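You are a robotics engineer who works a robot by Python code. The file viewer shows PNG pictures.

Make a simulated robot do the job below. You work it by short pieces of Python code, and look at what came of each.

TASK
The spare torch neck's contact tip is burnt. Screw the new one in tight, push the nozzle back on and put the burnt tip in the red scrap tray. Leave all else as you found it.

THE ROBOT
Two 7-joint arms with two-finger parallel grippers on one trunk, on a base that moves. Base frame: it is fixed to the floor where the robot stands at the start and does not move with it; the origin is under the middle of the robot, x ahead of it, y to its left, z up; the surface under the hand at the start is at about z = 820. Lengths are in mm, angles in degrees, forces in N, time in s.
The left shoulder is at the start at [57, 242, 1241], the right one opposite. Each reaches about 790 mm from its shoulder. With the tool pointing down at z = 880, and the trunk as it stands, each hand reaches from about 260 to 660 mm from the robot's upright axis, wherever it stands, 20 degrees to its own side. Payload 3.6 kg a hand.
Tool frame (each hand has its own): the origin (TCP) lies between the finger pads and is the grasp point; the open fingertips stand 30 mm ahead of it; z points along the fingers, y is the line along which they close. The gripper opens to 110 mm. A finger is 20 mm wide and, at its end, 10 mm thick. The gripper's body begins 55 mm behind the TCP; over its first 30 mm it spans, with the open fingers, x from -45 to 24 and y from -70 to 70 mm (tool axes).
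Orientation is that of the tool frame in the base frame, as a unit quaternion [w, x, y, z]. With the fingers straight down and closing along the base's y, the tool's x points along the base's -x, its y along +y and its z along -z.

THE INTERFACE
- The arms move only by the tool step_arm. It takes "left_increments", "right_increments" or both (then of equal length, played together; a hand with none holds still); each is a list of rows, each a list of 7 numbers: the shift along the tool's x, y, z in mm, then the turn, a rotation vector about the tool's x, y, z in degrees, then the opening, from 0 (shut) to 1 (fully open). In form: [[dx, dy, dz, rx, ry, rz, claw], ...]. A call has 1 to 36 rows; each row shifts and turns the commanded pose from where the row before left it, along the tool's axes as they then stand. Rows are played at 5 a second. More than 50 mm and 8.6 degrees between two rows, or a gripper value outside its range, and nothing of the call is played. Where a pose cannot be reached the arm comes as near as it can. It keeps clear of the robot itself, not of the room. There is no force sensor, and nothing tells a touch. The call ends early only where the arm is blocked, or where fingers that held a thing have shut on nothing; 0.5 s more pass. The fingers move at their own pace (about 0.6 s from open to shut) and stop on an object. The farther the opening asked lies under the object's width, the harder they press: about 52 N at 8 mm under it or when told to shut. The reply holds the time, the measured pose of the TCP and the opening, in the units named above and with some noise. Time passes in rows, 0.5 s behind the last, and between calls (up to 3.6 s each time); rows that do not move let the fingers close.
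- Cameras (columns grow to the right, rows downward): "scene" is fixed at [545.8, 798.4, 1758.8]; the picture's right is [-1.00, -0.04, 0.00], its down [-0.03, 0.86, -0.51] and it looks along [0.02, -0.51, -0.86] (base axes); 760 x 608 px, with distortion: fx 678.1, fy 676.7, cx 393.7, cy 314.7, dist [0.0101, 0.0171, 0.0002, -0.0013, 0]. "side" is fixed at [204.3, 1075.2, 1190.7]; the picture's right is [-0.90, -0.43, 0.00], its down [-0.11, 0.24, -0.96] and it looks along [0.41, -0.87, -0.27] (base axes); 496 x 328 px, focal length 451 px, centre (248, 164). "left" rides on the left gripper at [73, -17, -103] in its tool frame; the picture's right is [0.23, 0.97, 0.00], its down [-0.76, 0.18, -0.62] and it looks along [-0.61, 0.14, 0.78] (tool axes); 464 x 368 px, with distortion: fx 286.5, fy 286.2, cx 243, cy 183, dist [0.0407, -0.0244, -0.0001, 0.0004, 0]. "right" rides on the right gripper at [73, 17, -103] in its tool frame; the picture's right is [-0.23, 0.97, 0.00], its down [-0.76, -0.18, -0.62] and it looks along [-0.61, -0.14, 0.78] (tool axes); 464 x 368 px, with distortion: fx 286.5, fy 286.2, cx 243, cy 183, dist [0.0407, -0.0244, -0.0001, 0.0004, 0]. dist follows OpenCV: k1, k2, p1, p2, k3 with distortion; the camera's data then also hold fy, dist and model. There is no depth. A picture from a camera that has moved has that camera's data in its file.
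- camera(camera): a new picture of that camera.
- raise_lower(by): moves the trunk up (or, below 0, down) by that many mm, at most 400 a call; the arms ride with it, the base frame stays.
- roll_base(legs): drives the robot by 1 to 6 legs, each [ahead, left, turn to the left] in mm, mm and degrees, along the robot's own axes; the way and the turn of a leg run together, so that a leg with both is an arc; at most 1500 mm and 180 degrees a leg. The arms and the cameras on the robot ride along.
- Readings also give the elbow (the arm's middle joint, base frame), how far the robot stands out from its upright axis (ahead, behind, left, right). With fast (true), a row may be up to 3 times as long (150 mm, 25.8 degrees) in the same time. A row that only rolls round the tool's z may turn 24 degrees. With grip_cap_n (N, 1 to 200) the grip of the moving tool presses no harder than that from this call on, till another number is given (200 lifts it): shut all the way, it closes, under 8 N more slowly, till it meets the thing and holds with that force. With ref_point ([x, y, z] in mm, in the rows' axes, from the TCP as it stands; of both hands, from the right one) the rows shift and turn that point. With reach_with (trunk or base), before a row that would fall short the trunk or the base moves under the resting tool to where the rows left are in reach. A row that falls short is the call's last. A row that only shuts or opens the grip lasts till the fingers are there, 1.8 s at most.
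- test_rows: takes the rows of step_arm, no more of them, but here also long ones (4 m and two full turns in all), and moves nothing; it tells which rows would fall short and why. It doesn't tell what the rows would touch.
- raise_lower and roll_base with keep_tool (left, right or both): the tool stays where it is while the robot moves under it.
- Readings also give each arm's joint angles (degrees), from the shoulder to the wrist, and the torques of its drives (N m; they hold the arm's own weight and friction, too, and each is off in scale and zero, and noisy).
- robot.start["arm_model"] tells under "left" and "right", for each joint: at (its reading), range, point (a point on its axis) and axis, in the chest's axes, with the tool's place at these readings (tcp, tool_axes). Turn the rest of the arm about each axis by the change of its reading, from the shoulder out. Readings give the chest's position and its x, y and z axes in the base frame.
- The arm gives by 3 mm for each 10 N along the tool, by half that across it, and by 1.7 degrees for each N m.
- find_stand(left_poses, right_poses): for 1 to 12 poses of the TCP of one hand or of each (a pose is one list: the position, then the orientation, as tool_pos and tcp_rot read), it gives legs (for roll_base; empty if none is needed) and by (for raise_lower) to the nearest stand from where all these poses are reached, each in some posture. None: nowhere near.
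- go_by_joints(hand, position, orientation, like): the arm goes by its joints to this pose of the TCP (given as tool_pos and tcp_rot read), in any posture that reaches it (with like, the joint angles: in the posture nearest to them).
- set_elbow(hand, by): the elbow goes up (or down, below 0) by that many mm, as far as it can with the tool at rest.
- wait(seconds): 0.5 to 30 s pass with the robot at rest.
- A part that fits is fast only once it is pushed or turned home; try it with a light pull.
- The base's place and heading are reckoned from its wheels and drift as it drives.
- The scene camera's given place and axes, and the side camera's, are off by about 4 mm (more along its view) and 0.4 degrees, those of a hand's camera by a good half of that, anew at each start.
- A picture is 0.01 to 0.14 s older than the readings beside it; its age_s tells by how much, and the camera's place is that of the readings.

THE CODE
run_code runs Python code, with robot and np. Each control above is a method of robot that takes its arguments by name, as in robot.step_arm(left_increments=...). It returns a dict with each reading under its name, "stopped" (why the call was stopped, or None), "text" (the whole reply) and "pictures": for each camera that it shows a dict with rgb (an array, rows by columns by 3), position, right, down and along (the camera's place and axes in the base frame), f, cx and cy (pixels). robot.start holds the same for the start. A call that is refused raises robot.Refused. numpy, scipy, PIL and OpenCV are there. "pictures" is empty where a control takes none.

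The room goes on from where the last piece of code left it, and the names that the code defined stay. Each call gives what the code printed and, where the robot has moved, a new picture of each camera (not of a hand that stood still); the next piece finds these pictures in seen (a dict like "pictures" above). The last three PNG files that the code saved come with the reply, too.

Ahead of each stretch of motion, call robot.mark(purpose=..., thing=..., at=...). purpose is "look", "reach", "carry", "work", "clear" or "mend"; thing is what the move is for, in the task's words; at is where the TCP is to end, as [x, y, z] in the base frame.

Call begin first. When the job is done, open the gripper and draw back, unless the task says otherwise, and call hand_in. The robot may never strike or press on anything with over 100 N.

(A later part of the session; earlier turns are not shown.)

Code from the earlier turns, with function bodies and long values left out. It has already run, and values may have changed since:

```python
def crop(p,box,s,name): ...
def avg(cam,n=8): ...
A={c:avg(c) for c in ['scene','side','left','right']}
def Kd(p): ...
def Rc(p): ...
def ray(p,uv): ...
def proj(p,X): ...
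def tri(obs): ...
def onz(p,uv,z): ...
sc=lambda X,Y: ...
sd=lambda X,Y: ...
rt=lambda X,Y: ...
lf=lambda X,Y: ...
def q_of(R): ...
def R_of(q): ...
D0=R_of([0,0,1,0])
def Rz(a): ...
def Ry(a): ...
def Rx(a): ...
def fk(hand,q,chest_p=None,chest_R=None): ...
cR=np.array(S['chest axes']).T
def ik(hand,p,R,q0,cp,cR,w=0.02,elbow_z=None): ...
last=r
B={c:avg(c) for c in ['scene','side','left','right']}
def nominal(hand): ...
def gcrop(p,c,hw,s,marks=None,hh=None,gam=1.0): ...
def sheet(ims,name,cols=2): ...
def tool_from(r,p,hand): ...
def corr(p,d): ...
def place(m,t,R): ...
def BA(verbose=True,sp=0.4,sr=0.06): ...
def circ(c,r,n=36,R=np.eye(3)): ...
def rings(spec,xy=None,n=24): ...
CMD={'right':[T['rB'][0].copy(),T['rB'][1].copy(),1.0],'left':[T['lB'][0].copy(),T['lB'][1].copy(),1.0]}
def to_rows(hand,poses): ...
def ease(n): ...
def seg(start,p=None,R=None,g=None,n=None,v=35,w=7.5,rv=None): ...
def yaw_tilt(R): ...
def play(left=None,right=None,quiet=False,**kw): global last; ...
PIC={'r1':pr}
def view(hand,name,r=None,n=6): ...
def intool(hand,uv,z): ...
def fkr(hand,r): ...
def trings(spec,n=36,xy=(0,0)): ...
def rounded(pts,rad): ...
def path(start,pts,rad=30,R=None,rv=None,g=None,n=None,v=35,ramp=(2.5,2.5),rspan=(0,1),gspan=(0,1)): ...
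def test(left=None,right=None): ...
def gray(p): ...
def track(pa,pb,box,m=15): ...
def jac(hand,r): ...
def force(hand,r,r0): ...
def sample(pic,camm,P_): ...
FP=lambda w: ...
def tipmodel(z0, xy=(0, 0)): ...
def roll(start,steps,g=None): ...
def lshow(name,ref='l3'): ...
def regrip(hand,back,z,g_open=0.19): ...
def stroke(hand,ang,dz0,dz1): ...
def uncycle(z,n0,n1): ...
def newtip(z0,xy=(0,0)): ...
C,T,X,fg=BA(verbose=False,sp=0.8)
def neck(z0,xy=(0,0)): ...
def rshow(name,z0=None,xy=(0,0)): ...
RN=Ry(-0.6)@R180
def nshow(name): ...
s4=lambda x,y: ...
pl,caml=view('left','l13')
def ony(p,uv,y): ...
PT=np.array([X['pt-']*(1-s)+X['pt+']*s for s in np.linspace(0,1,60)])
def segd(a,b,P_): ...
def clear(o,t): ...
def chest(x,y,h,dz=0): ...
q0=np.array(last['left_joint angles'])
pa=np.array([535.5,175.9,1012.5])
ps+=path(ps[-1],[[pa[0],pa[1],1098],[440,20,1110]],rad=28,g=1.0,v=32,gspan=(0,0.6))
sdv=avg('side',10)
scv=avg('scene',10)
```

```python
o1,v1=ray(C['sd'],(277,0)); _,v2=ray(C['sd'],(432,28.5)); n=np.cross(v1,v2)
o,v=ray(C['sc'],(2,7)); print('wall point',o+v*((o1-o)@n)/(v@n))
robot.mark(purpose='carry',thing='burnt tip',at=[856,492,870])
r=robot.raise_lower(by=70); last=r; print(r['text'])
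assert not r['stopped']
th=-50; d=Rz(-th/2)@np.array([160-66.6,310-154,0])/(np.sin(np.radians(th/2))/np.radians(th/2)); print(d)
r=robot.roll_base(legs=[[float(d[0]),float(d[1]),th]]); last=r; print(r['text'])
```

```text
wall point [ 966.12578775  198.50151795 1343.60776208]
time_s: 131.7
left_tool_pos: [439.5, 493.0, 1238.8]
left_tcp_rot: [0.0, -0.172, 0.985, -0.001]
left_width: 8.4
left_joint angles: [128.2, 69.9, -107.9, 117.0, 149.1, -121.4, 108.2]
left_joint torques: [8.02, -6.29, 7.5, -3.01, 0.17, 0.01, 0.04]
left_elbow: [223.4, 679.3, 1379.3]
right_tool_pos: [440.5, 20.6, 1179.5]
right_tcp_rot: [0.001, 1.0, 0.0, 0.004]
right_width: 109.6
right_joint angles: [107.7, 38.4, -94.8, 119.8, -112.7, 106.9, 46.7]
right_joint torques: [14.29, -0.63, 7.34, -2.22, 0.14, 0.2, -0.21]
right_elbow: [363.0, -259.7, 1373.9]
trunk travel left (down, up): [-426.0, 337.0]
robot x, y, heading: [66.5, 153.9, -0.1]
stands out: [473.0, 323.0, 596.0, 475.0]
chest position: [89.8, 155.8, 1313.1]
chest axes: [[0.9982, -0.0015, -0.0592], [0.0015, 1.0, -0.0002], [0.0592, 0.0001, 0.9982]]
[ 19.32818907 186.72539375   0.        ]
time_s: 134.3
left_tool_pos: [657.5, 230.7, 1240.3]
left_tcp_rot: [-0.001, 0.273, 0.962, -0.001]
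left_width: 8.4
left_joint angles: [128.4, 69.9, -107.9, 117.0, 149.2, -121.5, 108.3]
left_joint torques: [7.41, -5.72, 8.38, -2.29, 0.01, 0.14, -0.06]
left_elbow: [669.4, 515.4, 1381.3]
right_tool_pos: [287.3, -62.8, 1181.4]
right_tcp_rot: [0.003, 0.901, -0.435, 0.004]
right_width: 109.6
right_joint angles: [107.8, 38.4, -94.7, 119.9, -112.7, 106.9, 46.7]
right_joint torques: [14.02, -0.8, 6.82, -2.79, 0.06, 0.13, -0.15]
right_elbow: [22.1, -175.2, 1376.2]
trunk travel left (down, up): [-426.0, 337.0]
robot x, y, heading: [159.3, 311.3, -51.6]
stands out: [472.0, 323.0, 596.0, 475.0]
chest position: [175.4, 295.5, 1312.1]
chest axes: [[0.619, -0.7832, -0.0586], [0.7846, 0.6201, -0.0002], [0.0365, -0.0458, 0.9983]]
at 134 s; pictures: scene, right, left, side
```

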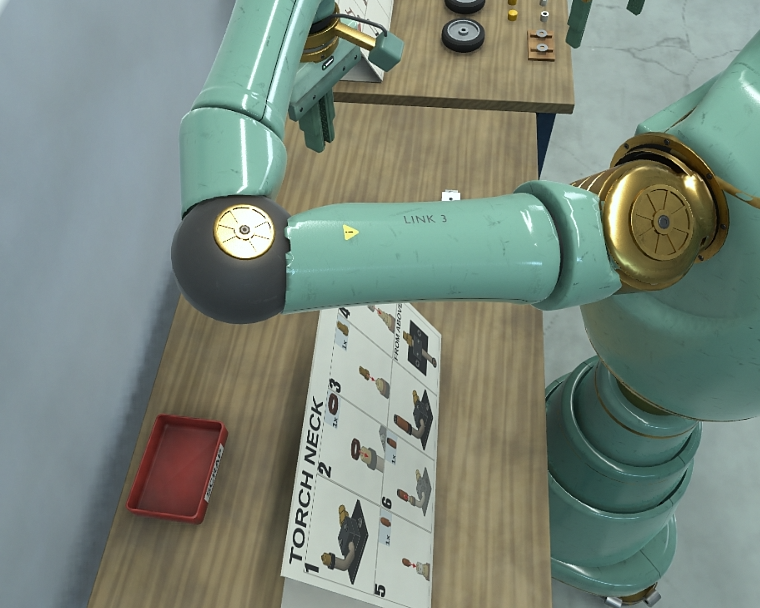

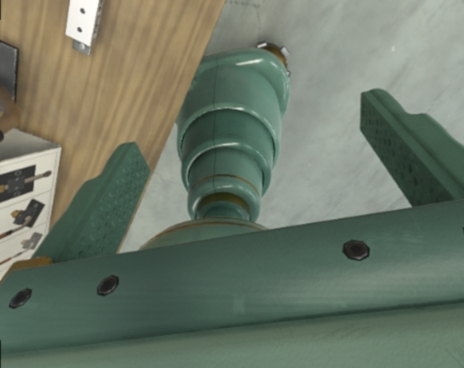

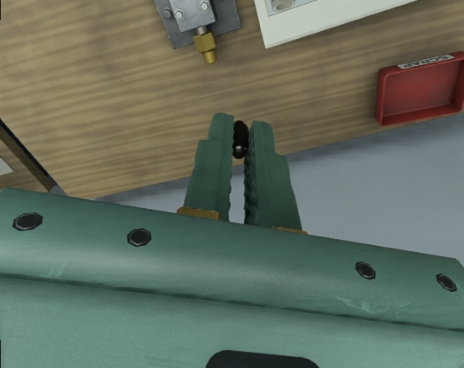

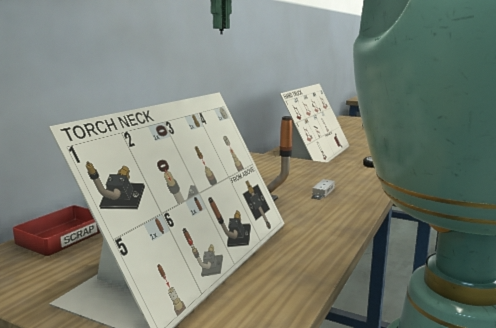

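```python
pl,caml=view('left','l14')
CMD['left']=[pl['t'].copy(),pl['R'].copy(),0.0]
CMD['right']=[np.array(last['right_tool_pos']),R_of(last['right_tcp_rot']),1.0]
TR=np.array([[911.5,427,852],[815.5,433.5,852],[828,572,852],[924,563,852]])
gcrop(pl,(360,70),104,6,proj(caml,np.vstack([TR,X['pt-']])),hh=68).save('a.png')
c_=np.array(last['chest position']); R_=np.array(last['chest axes']).T
RT=Rz(10)@D0
ps=path(CMD['left'],[[850,440,1130],[856,490,1010]],rad=90,R=RT,v=36)
q=np.array(last['left_joint angles'])
for pp,RR,_ in ps+[(np.array([856,490,z]),RT,0) for z in (960,910,870)]:
    q,e,o=ik('left',pp,RR,q,c_,R_); print(pp.round(0),q.round(0),round(e,1),o[3].round(0),clear(o,pp))
test(left=ps+seg(ps[-1],[856,490,869]))
```

```text
l14 tool [ 657.54  229.68 1239.97] (-31.69, [-0.17, -0.03])
[ 662.  234. 1238.] [ 128.   71. -108.  117.  149. -122.  108.] 0.0 [ 670.  519. 1378.] [284, 294, 316, 156]
[ 674.  248. 1230.] [ 128.   74. -109.  116.  148. -123.  108.] 0.0 [ 667.  533. 1368.] [277, 284, 307, 148]
[ 696.  271. 1218.] [ 127.   78. -109.  116.  145. -124.  106.] 0.0 [ 662.  554. 1353.] [266, 269, 293, 140]
[ 717.  295. 1206.] [ 127.   83. -110.  114.  143. -125.  105.] 0.0 [ 655.  572. 1340.] [255, 256, 279, 137]
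[ 738.  318. 1194.] [ 126.   86. -110.  112.  141. -125.  102.] 0.0 [ 648.  587. 1328.] [244, 244, 266, 138]
[ 759.  341. 1182.] [ 125.   90. -111.  109.  138. -125.   99.] 0.0 [ 641.  599. 1318.] [235, 235, 255, 142]
[ 780.  364. 1170.] [ 125.   92. -112.  105.  135. -124.   96.] 0.0 [ 634.  609. 1310.] [228, 228, 245, 151]
[ 801.  387. 1157.] [ 125.   94. -113.  101.  132. -122.   92.] 0.0 [ 629.  616. 1305.] [223, 223, 237, 162]
[ 820.  410. 1141.] [ 124.   95. -114.   96.  128. -119.   87.] 0.0 [ 625.  621. 1300.] [219, 219, 229, 172]
[ 835.  431. 1120.] [ 123.   96. -117.   92.  125. -114.   83.] 0.0 [ 622.  625. 1295.] [215, 213, 219, 181]
[ 846.  450. 1094.] [ 122.   97. -120.   89.  121. -108.   79.] 0.0 [ 619.  629. 1291.] [212, 206, 208, 188]
[ 852.  466. 1066.] [ 121.   98. -123.   86.  118. -101.   76.] 0.0 [ 617.  631. 1288.] [209, 196, 197, 193]
[ 855.  480. 1035.] [ 119.   98. -128.   83.  116.  -93.   73.] 0.0 [ 616.  631. 1287.] [208, 185, 187, 195]
[ 856.  487. 1016.] [ 118.   97. -131.   81.  115.  -88.   72.] 0.0 [ 617.  630. 1286.] [207, 177, 180, 196]
[ 856.  490. 1010.] [ 118.   97. -132.   81.  115.  -86.   71.] 0.0 [ 618.  629. 1286.] [207, 175, 178, 196]
[856 490 960] [ 111.   91. -140.   76.  117.  -69.   64.] 0.0 [ 634.  608. 1294.] [212, 162, 168, 196]
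[856 490 910] [  97.   82. -142.   69.  126.  -54.   54.] 0.0 [ 656.  572. 1292.] [208, 147, 156, 196]
[856 490 870] [  83.   75. -139.   62.  137.  -46.   44.] 0.0 [ 667.  542. 1273.] [189, 130, 142, 198]
every row is in reach
at 134 s; pictures: scene, side, a.png
```

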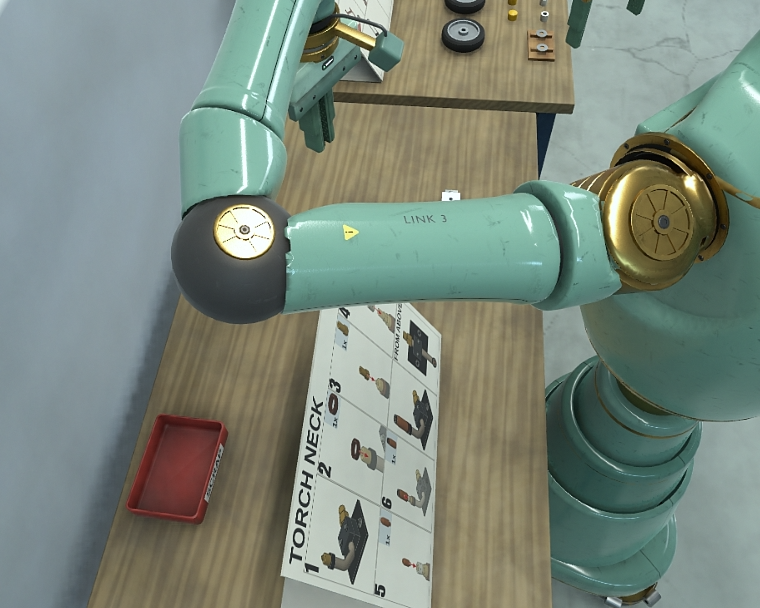

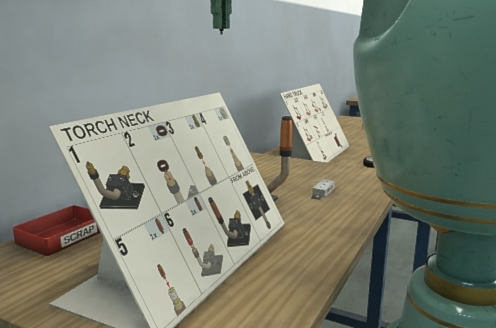

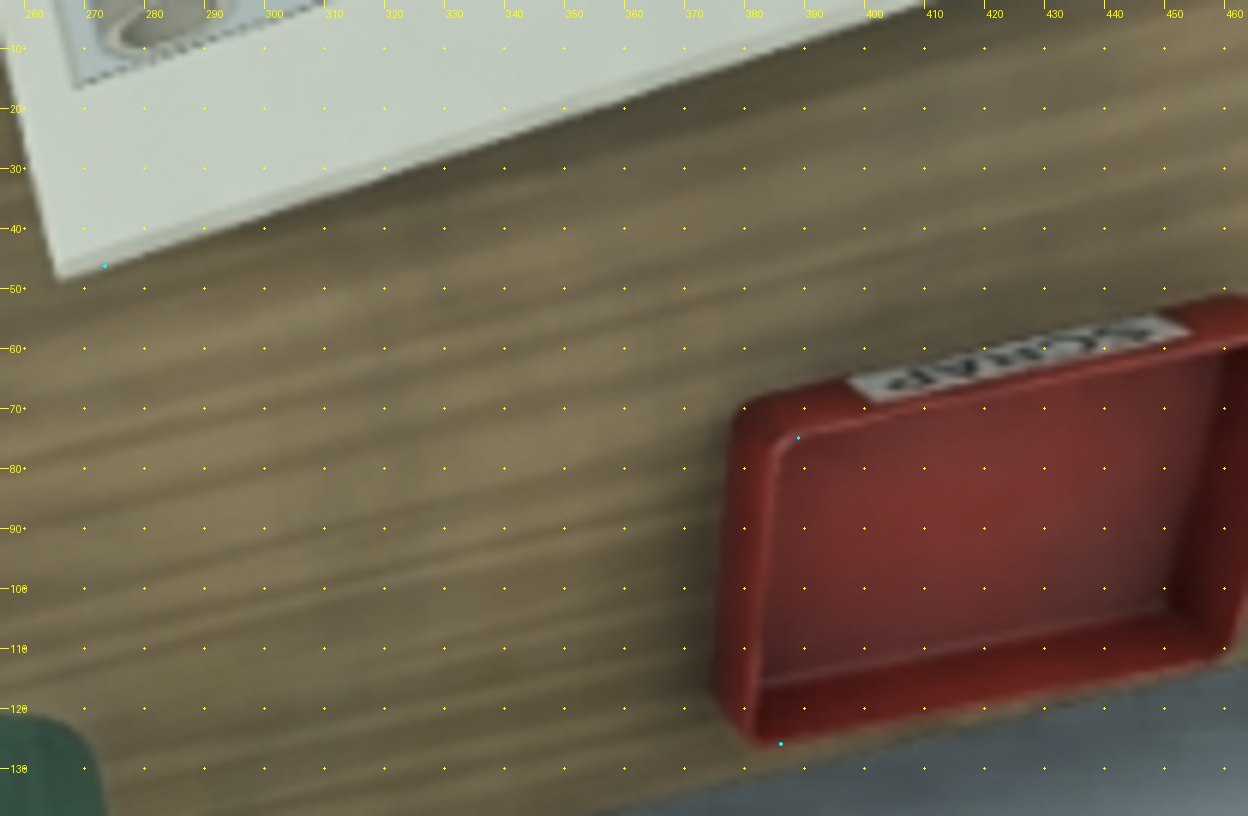

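```python
robot.mark(purpose='carry',thing='burnt tip',at=[860,488,869])
ps=path(CMD['left'],[[852,445,1125],[860,488,965]],rad=100,R=RT,v=36)
r=play(left=ps); print(r['left_elbow'])
def armclear():
    t,_,o=fk('left',last['left_joint angles'],np.array(last['chest position']),np.array(last['chest axes']).T); print('axis to placard edge',clear(o,t))
armclear()
pl,caml=view('left','l15')
gcrop(pl,(232,110),170,4,proj(caml,np.vstack([TR+[0,-7,0],[860,488,823]])),hh=108).save('a.png')
```

```text
left cmd [860. 488. 965.] (10.0, [-0.0, 0.0]) | read [858.8, 488.6, 963.8] (10.1, [0.1, 0.12]) w 8.4
   q [104.6, 90.5, -132.5, 75.6, 117.7, -70.4, 64.1] tau [4.86, -3.02, 7.5, -1.6, 0.04, -0.01, -0.03] chest [175.3, 294.9, 1310.9]
[636.1, 605.5, 1296.0]
axis to placard edge [212, 164, 170, 199]
l15 tool [858.56 487.97 963.13] (10.11, [0.03, 0.17])
at 138 s; pictures: scene, left, side, a.png
```

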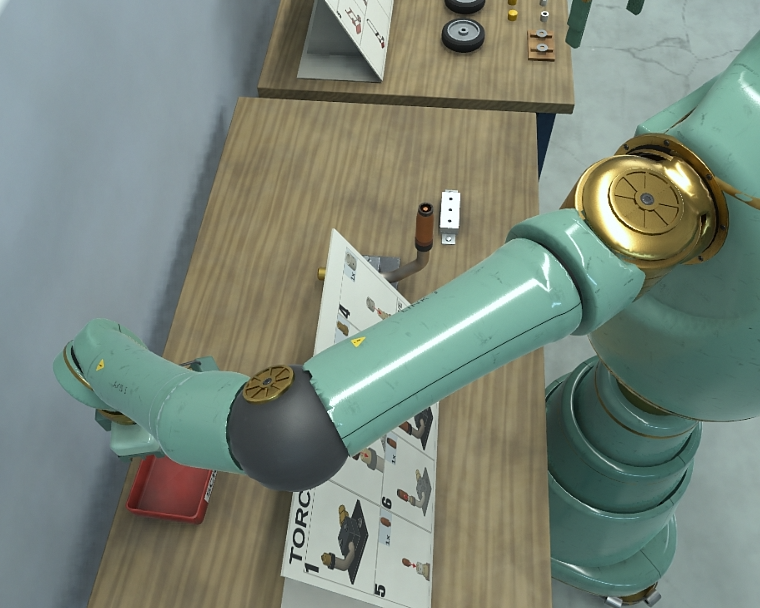

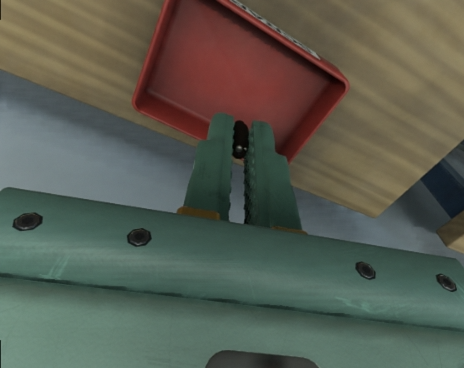

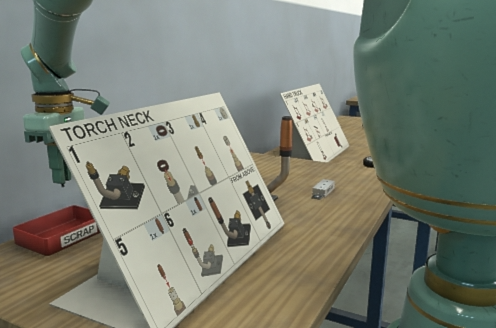

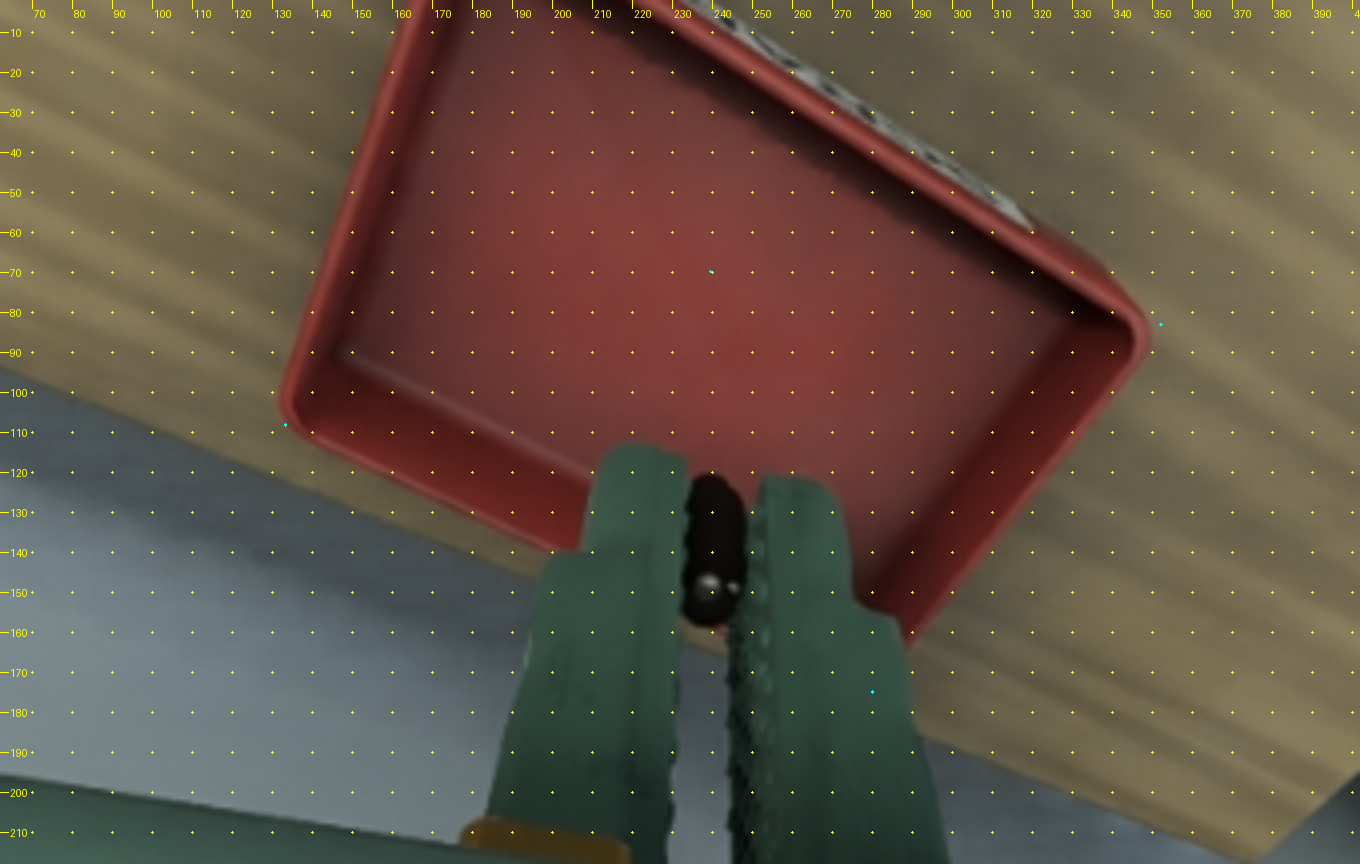

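```python
r=play(left=path(CMD['left'],[[862,488,867.5]],v=25,ramp=(1.5,3))); armclear()
assert not r['stopped'] and r['left_tool_pos'][2]<875
robot.mark(purpose='clear',thing='burnt tip',at=[657,300,1220])
p0,R0,_=CMD['left']
r=play(left=[(p0,R0,0.35)])
pl,caml=view('left','l16'); gcrop(pl,(240,125),70,7,gam=.7).save('a.png')
```

```text
left cmd [862.  488.  867.5] (10.0, [-0.0, 0.0]) | read [859.5, 488.2, 865.8] (10.1, [0.1, 0.12]) w 8.4
   q [72.0, 76.6, -122.7, 60.5, 131.2, -49.3, 47.5] tau [5.76, 6.02, 4.44, -2.85, -0.04, 0.12, 0.05] chest [175.1, 295.0, 1310.9]
axis to placard edge [176, 123, 135, 201]
left cmd [862.  488.  867.5] (10.0, [-0.0, 0.0]) | read [860.3, 488.0, 867.6] (9.98, [0.01, -0.11]) w 38.2
   q [72.0, 76.7, -122.5, 60.4, 131.5, -49.4, 47.1] tau [5.96, 5.69, 3.93, -3.41, -0.01, -0.02, 0.01] chest [175.2, 295.0, 1310.9]
l16 tool [859.24 488.04 867.28] (9.99, [0.01, -0.12])
at 141 s; pictures: scene, left, side, a.png
```

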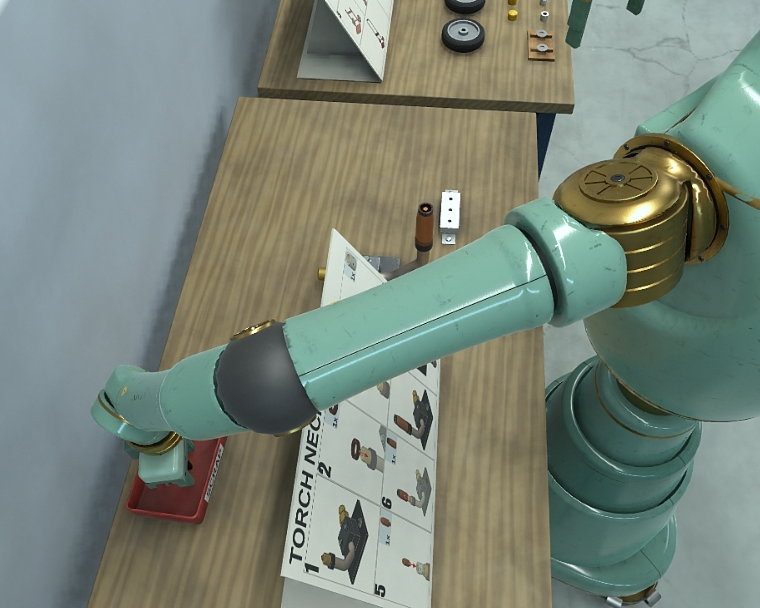

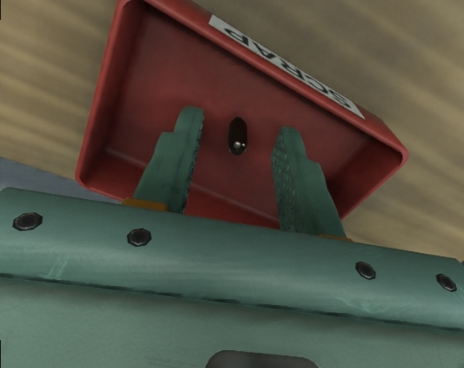

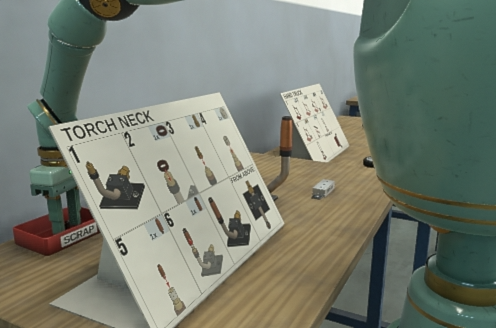

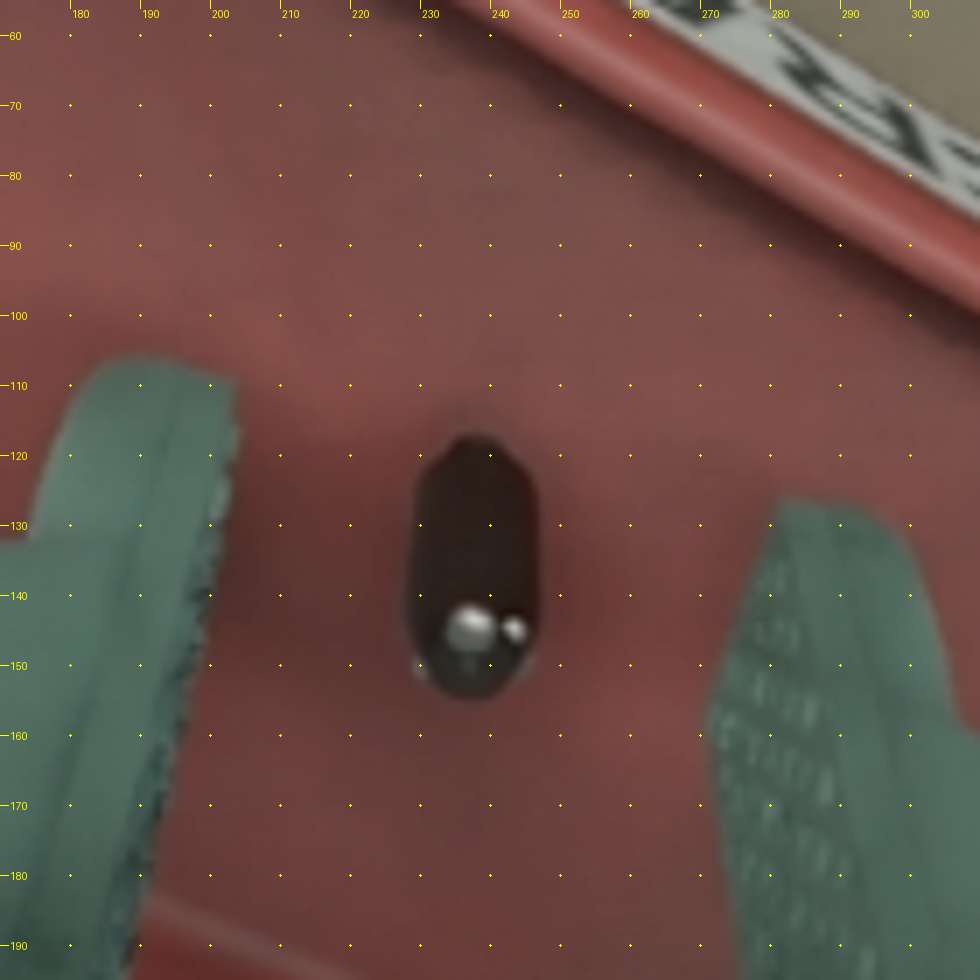

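```python
robot.mark(purpose='clear',thing='burnt tip',at=[700,300,1230])
ps=path(CMD['left'],[[860,488,1000],[845,440,1150],[700,300,1230]],rad=[50,80],R=Rz(-15)@D0,g=1.0,v=38,gspan=(0.15,0.7),rspan=(0.25,1))
test(left=ps)
r=play(left=ps); armclear()
sdv=avg('side',10); scv=avg('scene',10); pl,_=view('left','l17')
print('tray',track(A['scene'],scv,(150,408,232,440),5),'placard',track(A['scene'],scv,(280,480,340,580),5),'nozzle',track(A['side'],sdv,(279,112,293,158),4))
sheet([gcrop(scv,(178,468),65,5),gcrop(sdv,(300,155),54,6)],'a.png')
print(r['left_width'],r['right_width'])
```

```text
every row is in reach
left cmd [ 700.  300. 1230.] (-15.0, [-0.0, 0.0]) | read [697.7, 298.6, 1230.5] (-14.82, [0.24, 0.08]) w 110.1
   q [100.1, 83.3, -76.1, 117.3, 152.9, -138.1, 125.1] tau [5.9, -1.59, 8.07, -1.24, 0.07, 0.21, -0.07] chest [175.3, 295.1, 1313.1]
axis to placard edge [242, 243, 277, 152]
l17 tool [ 697.52  298.99 1230.8 ] (-14.83, [0.24, 0.02])
tray (array([-0.125,  0.25 ]), 0.909) placard (array([0., 0.]), 0.997) nozzle (array([0., 0.]), 0.972)
110.1 109.6
at 145 s; pictures: scene, left, side, a.png
```

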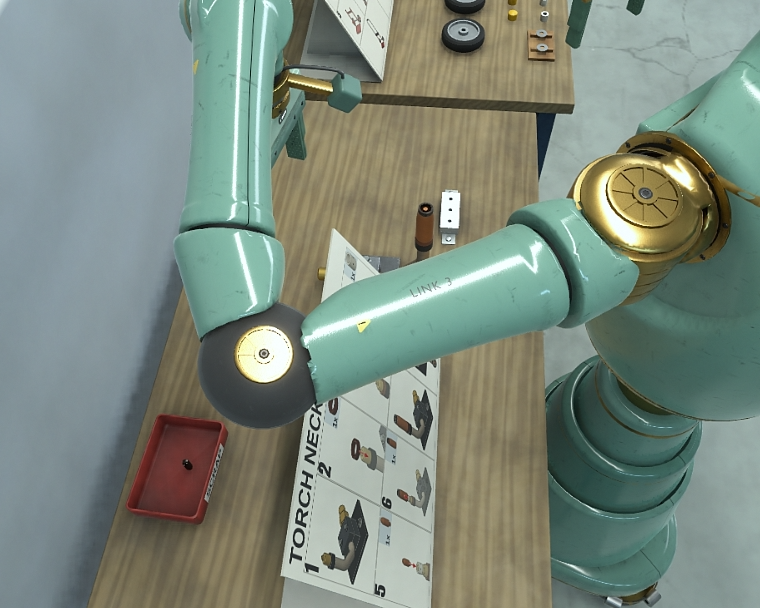

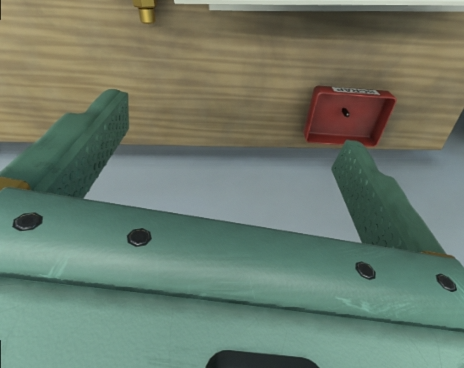

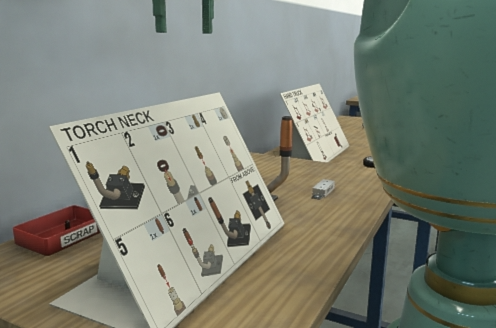

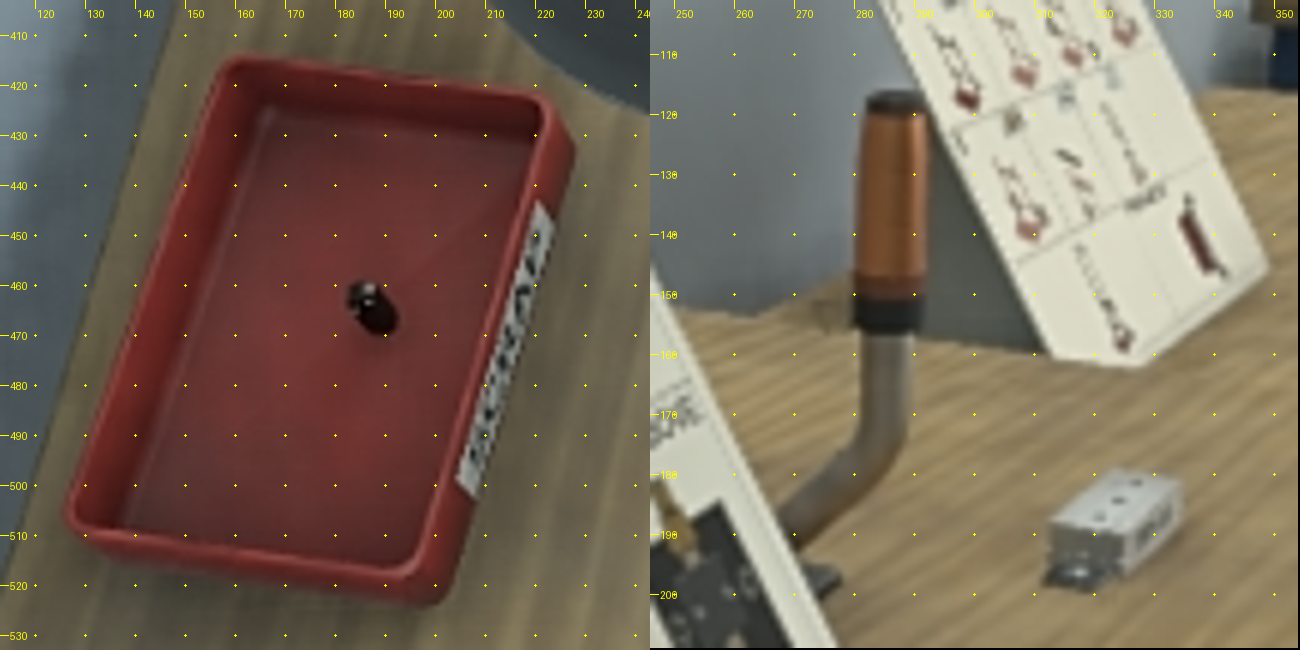

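Request:
hand_in()

```text
Handed in.
```

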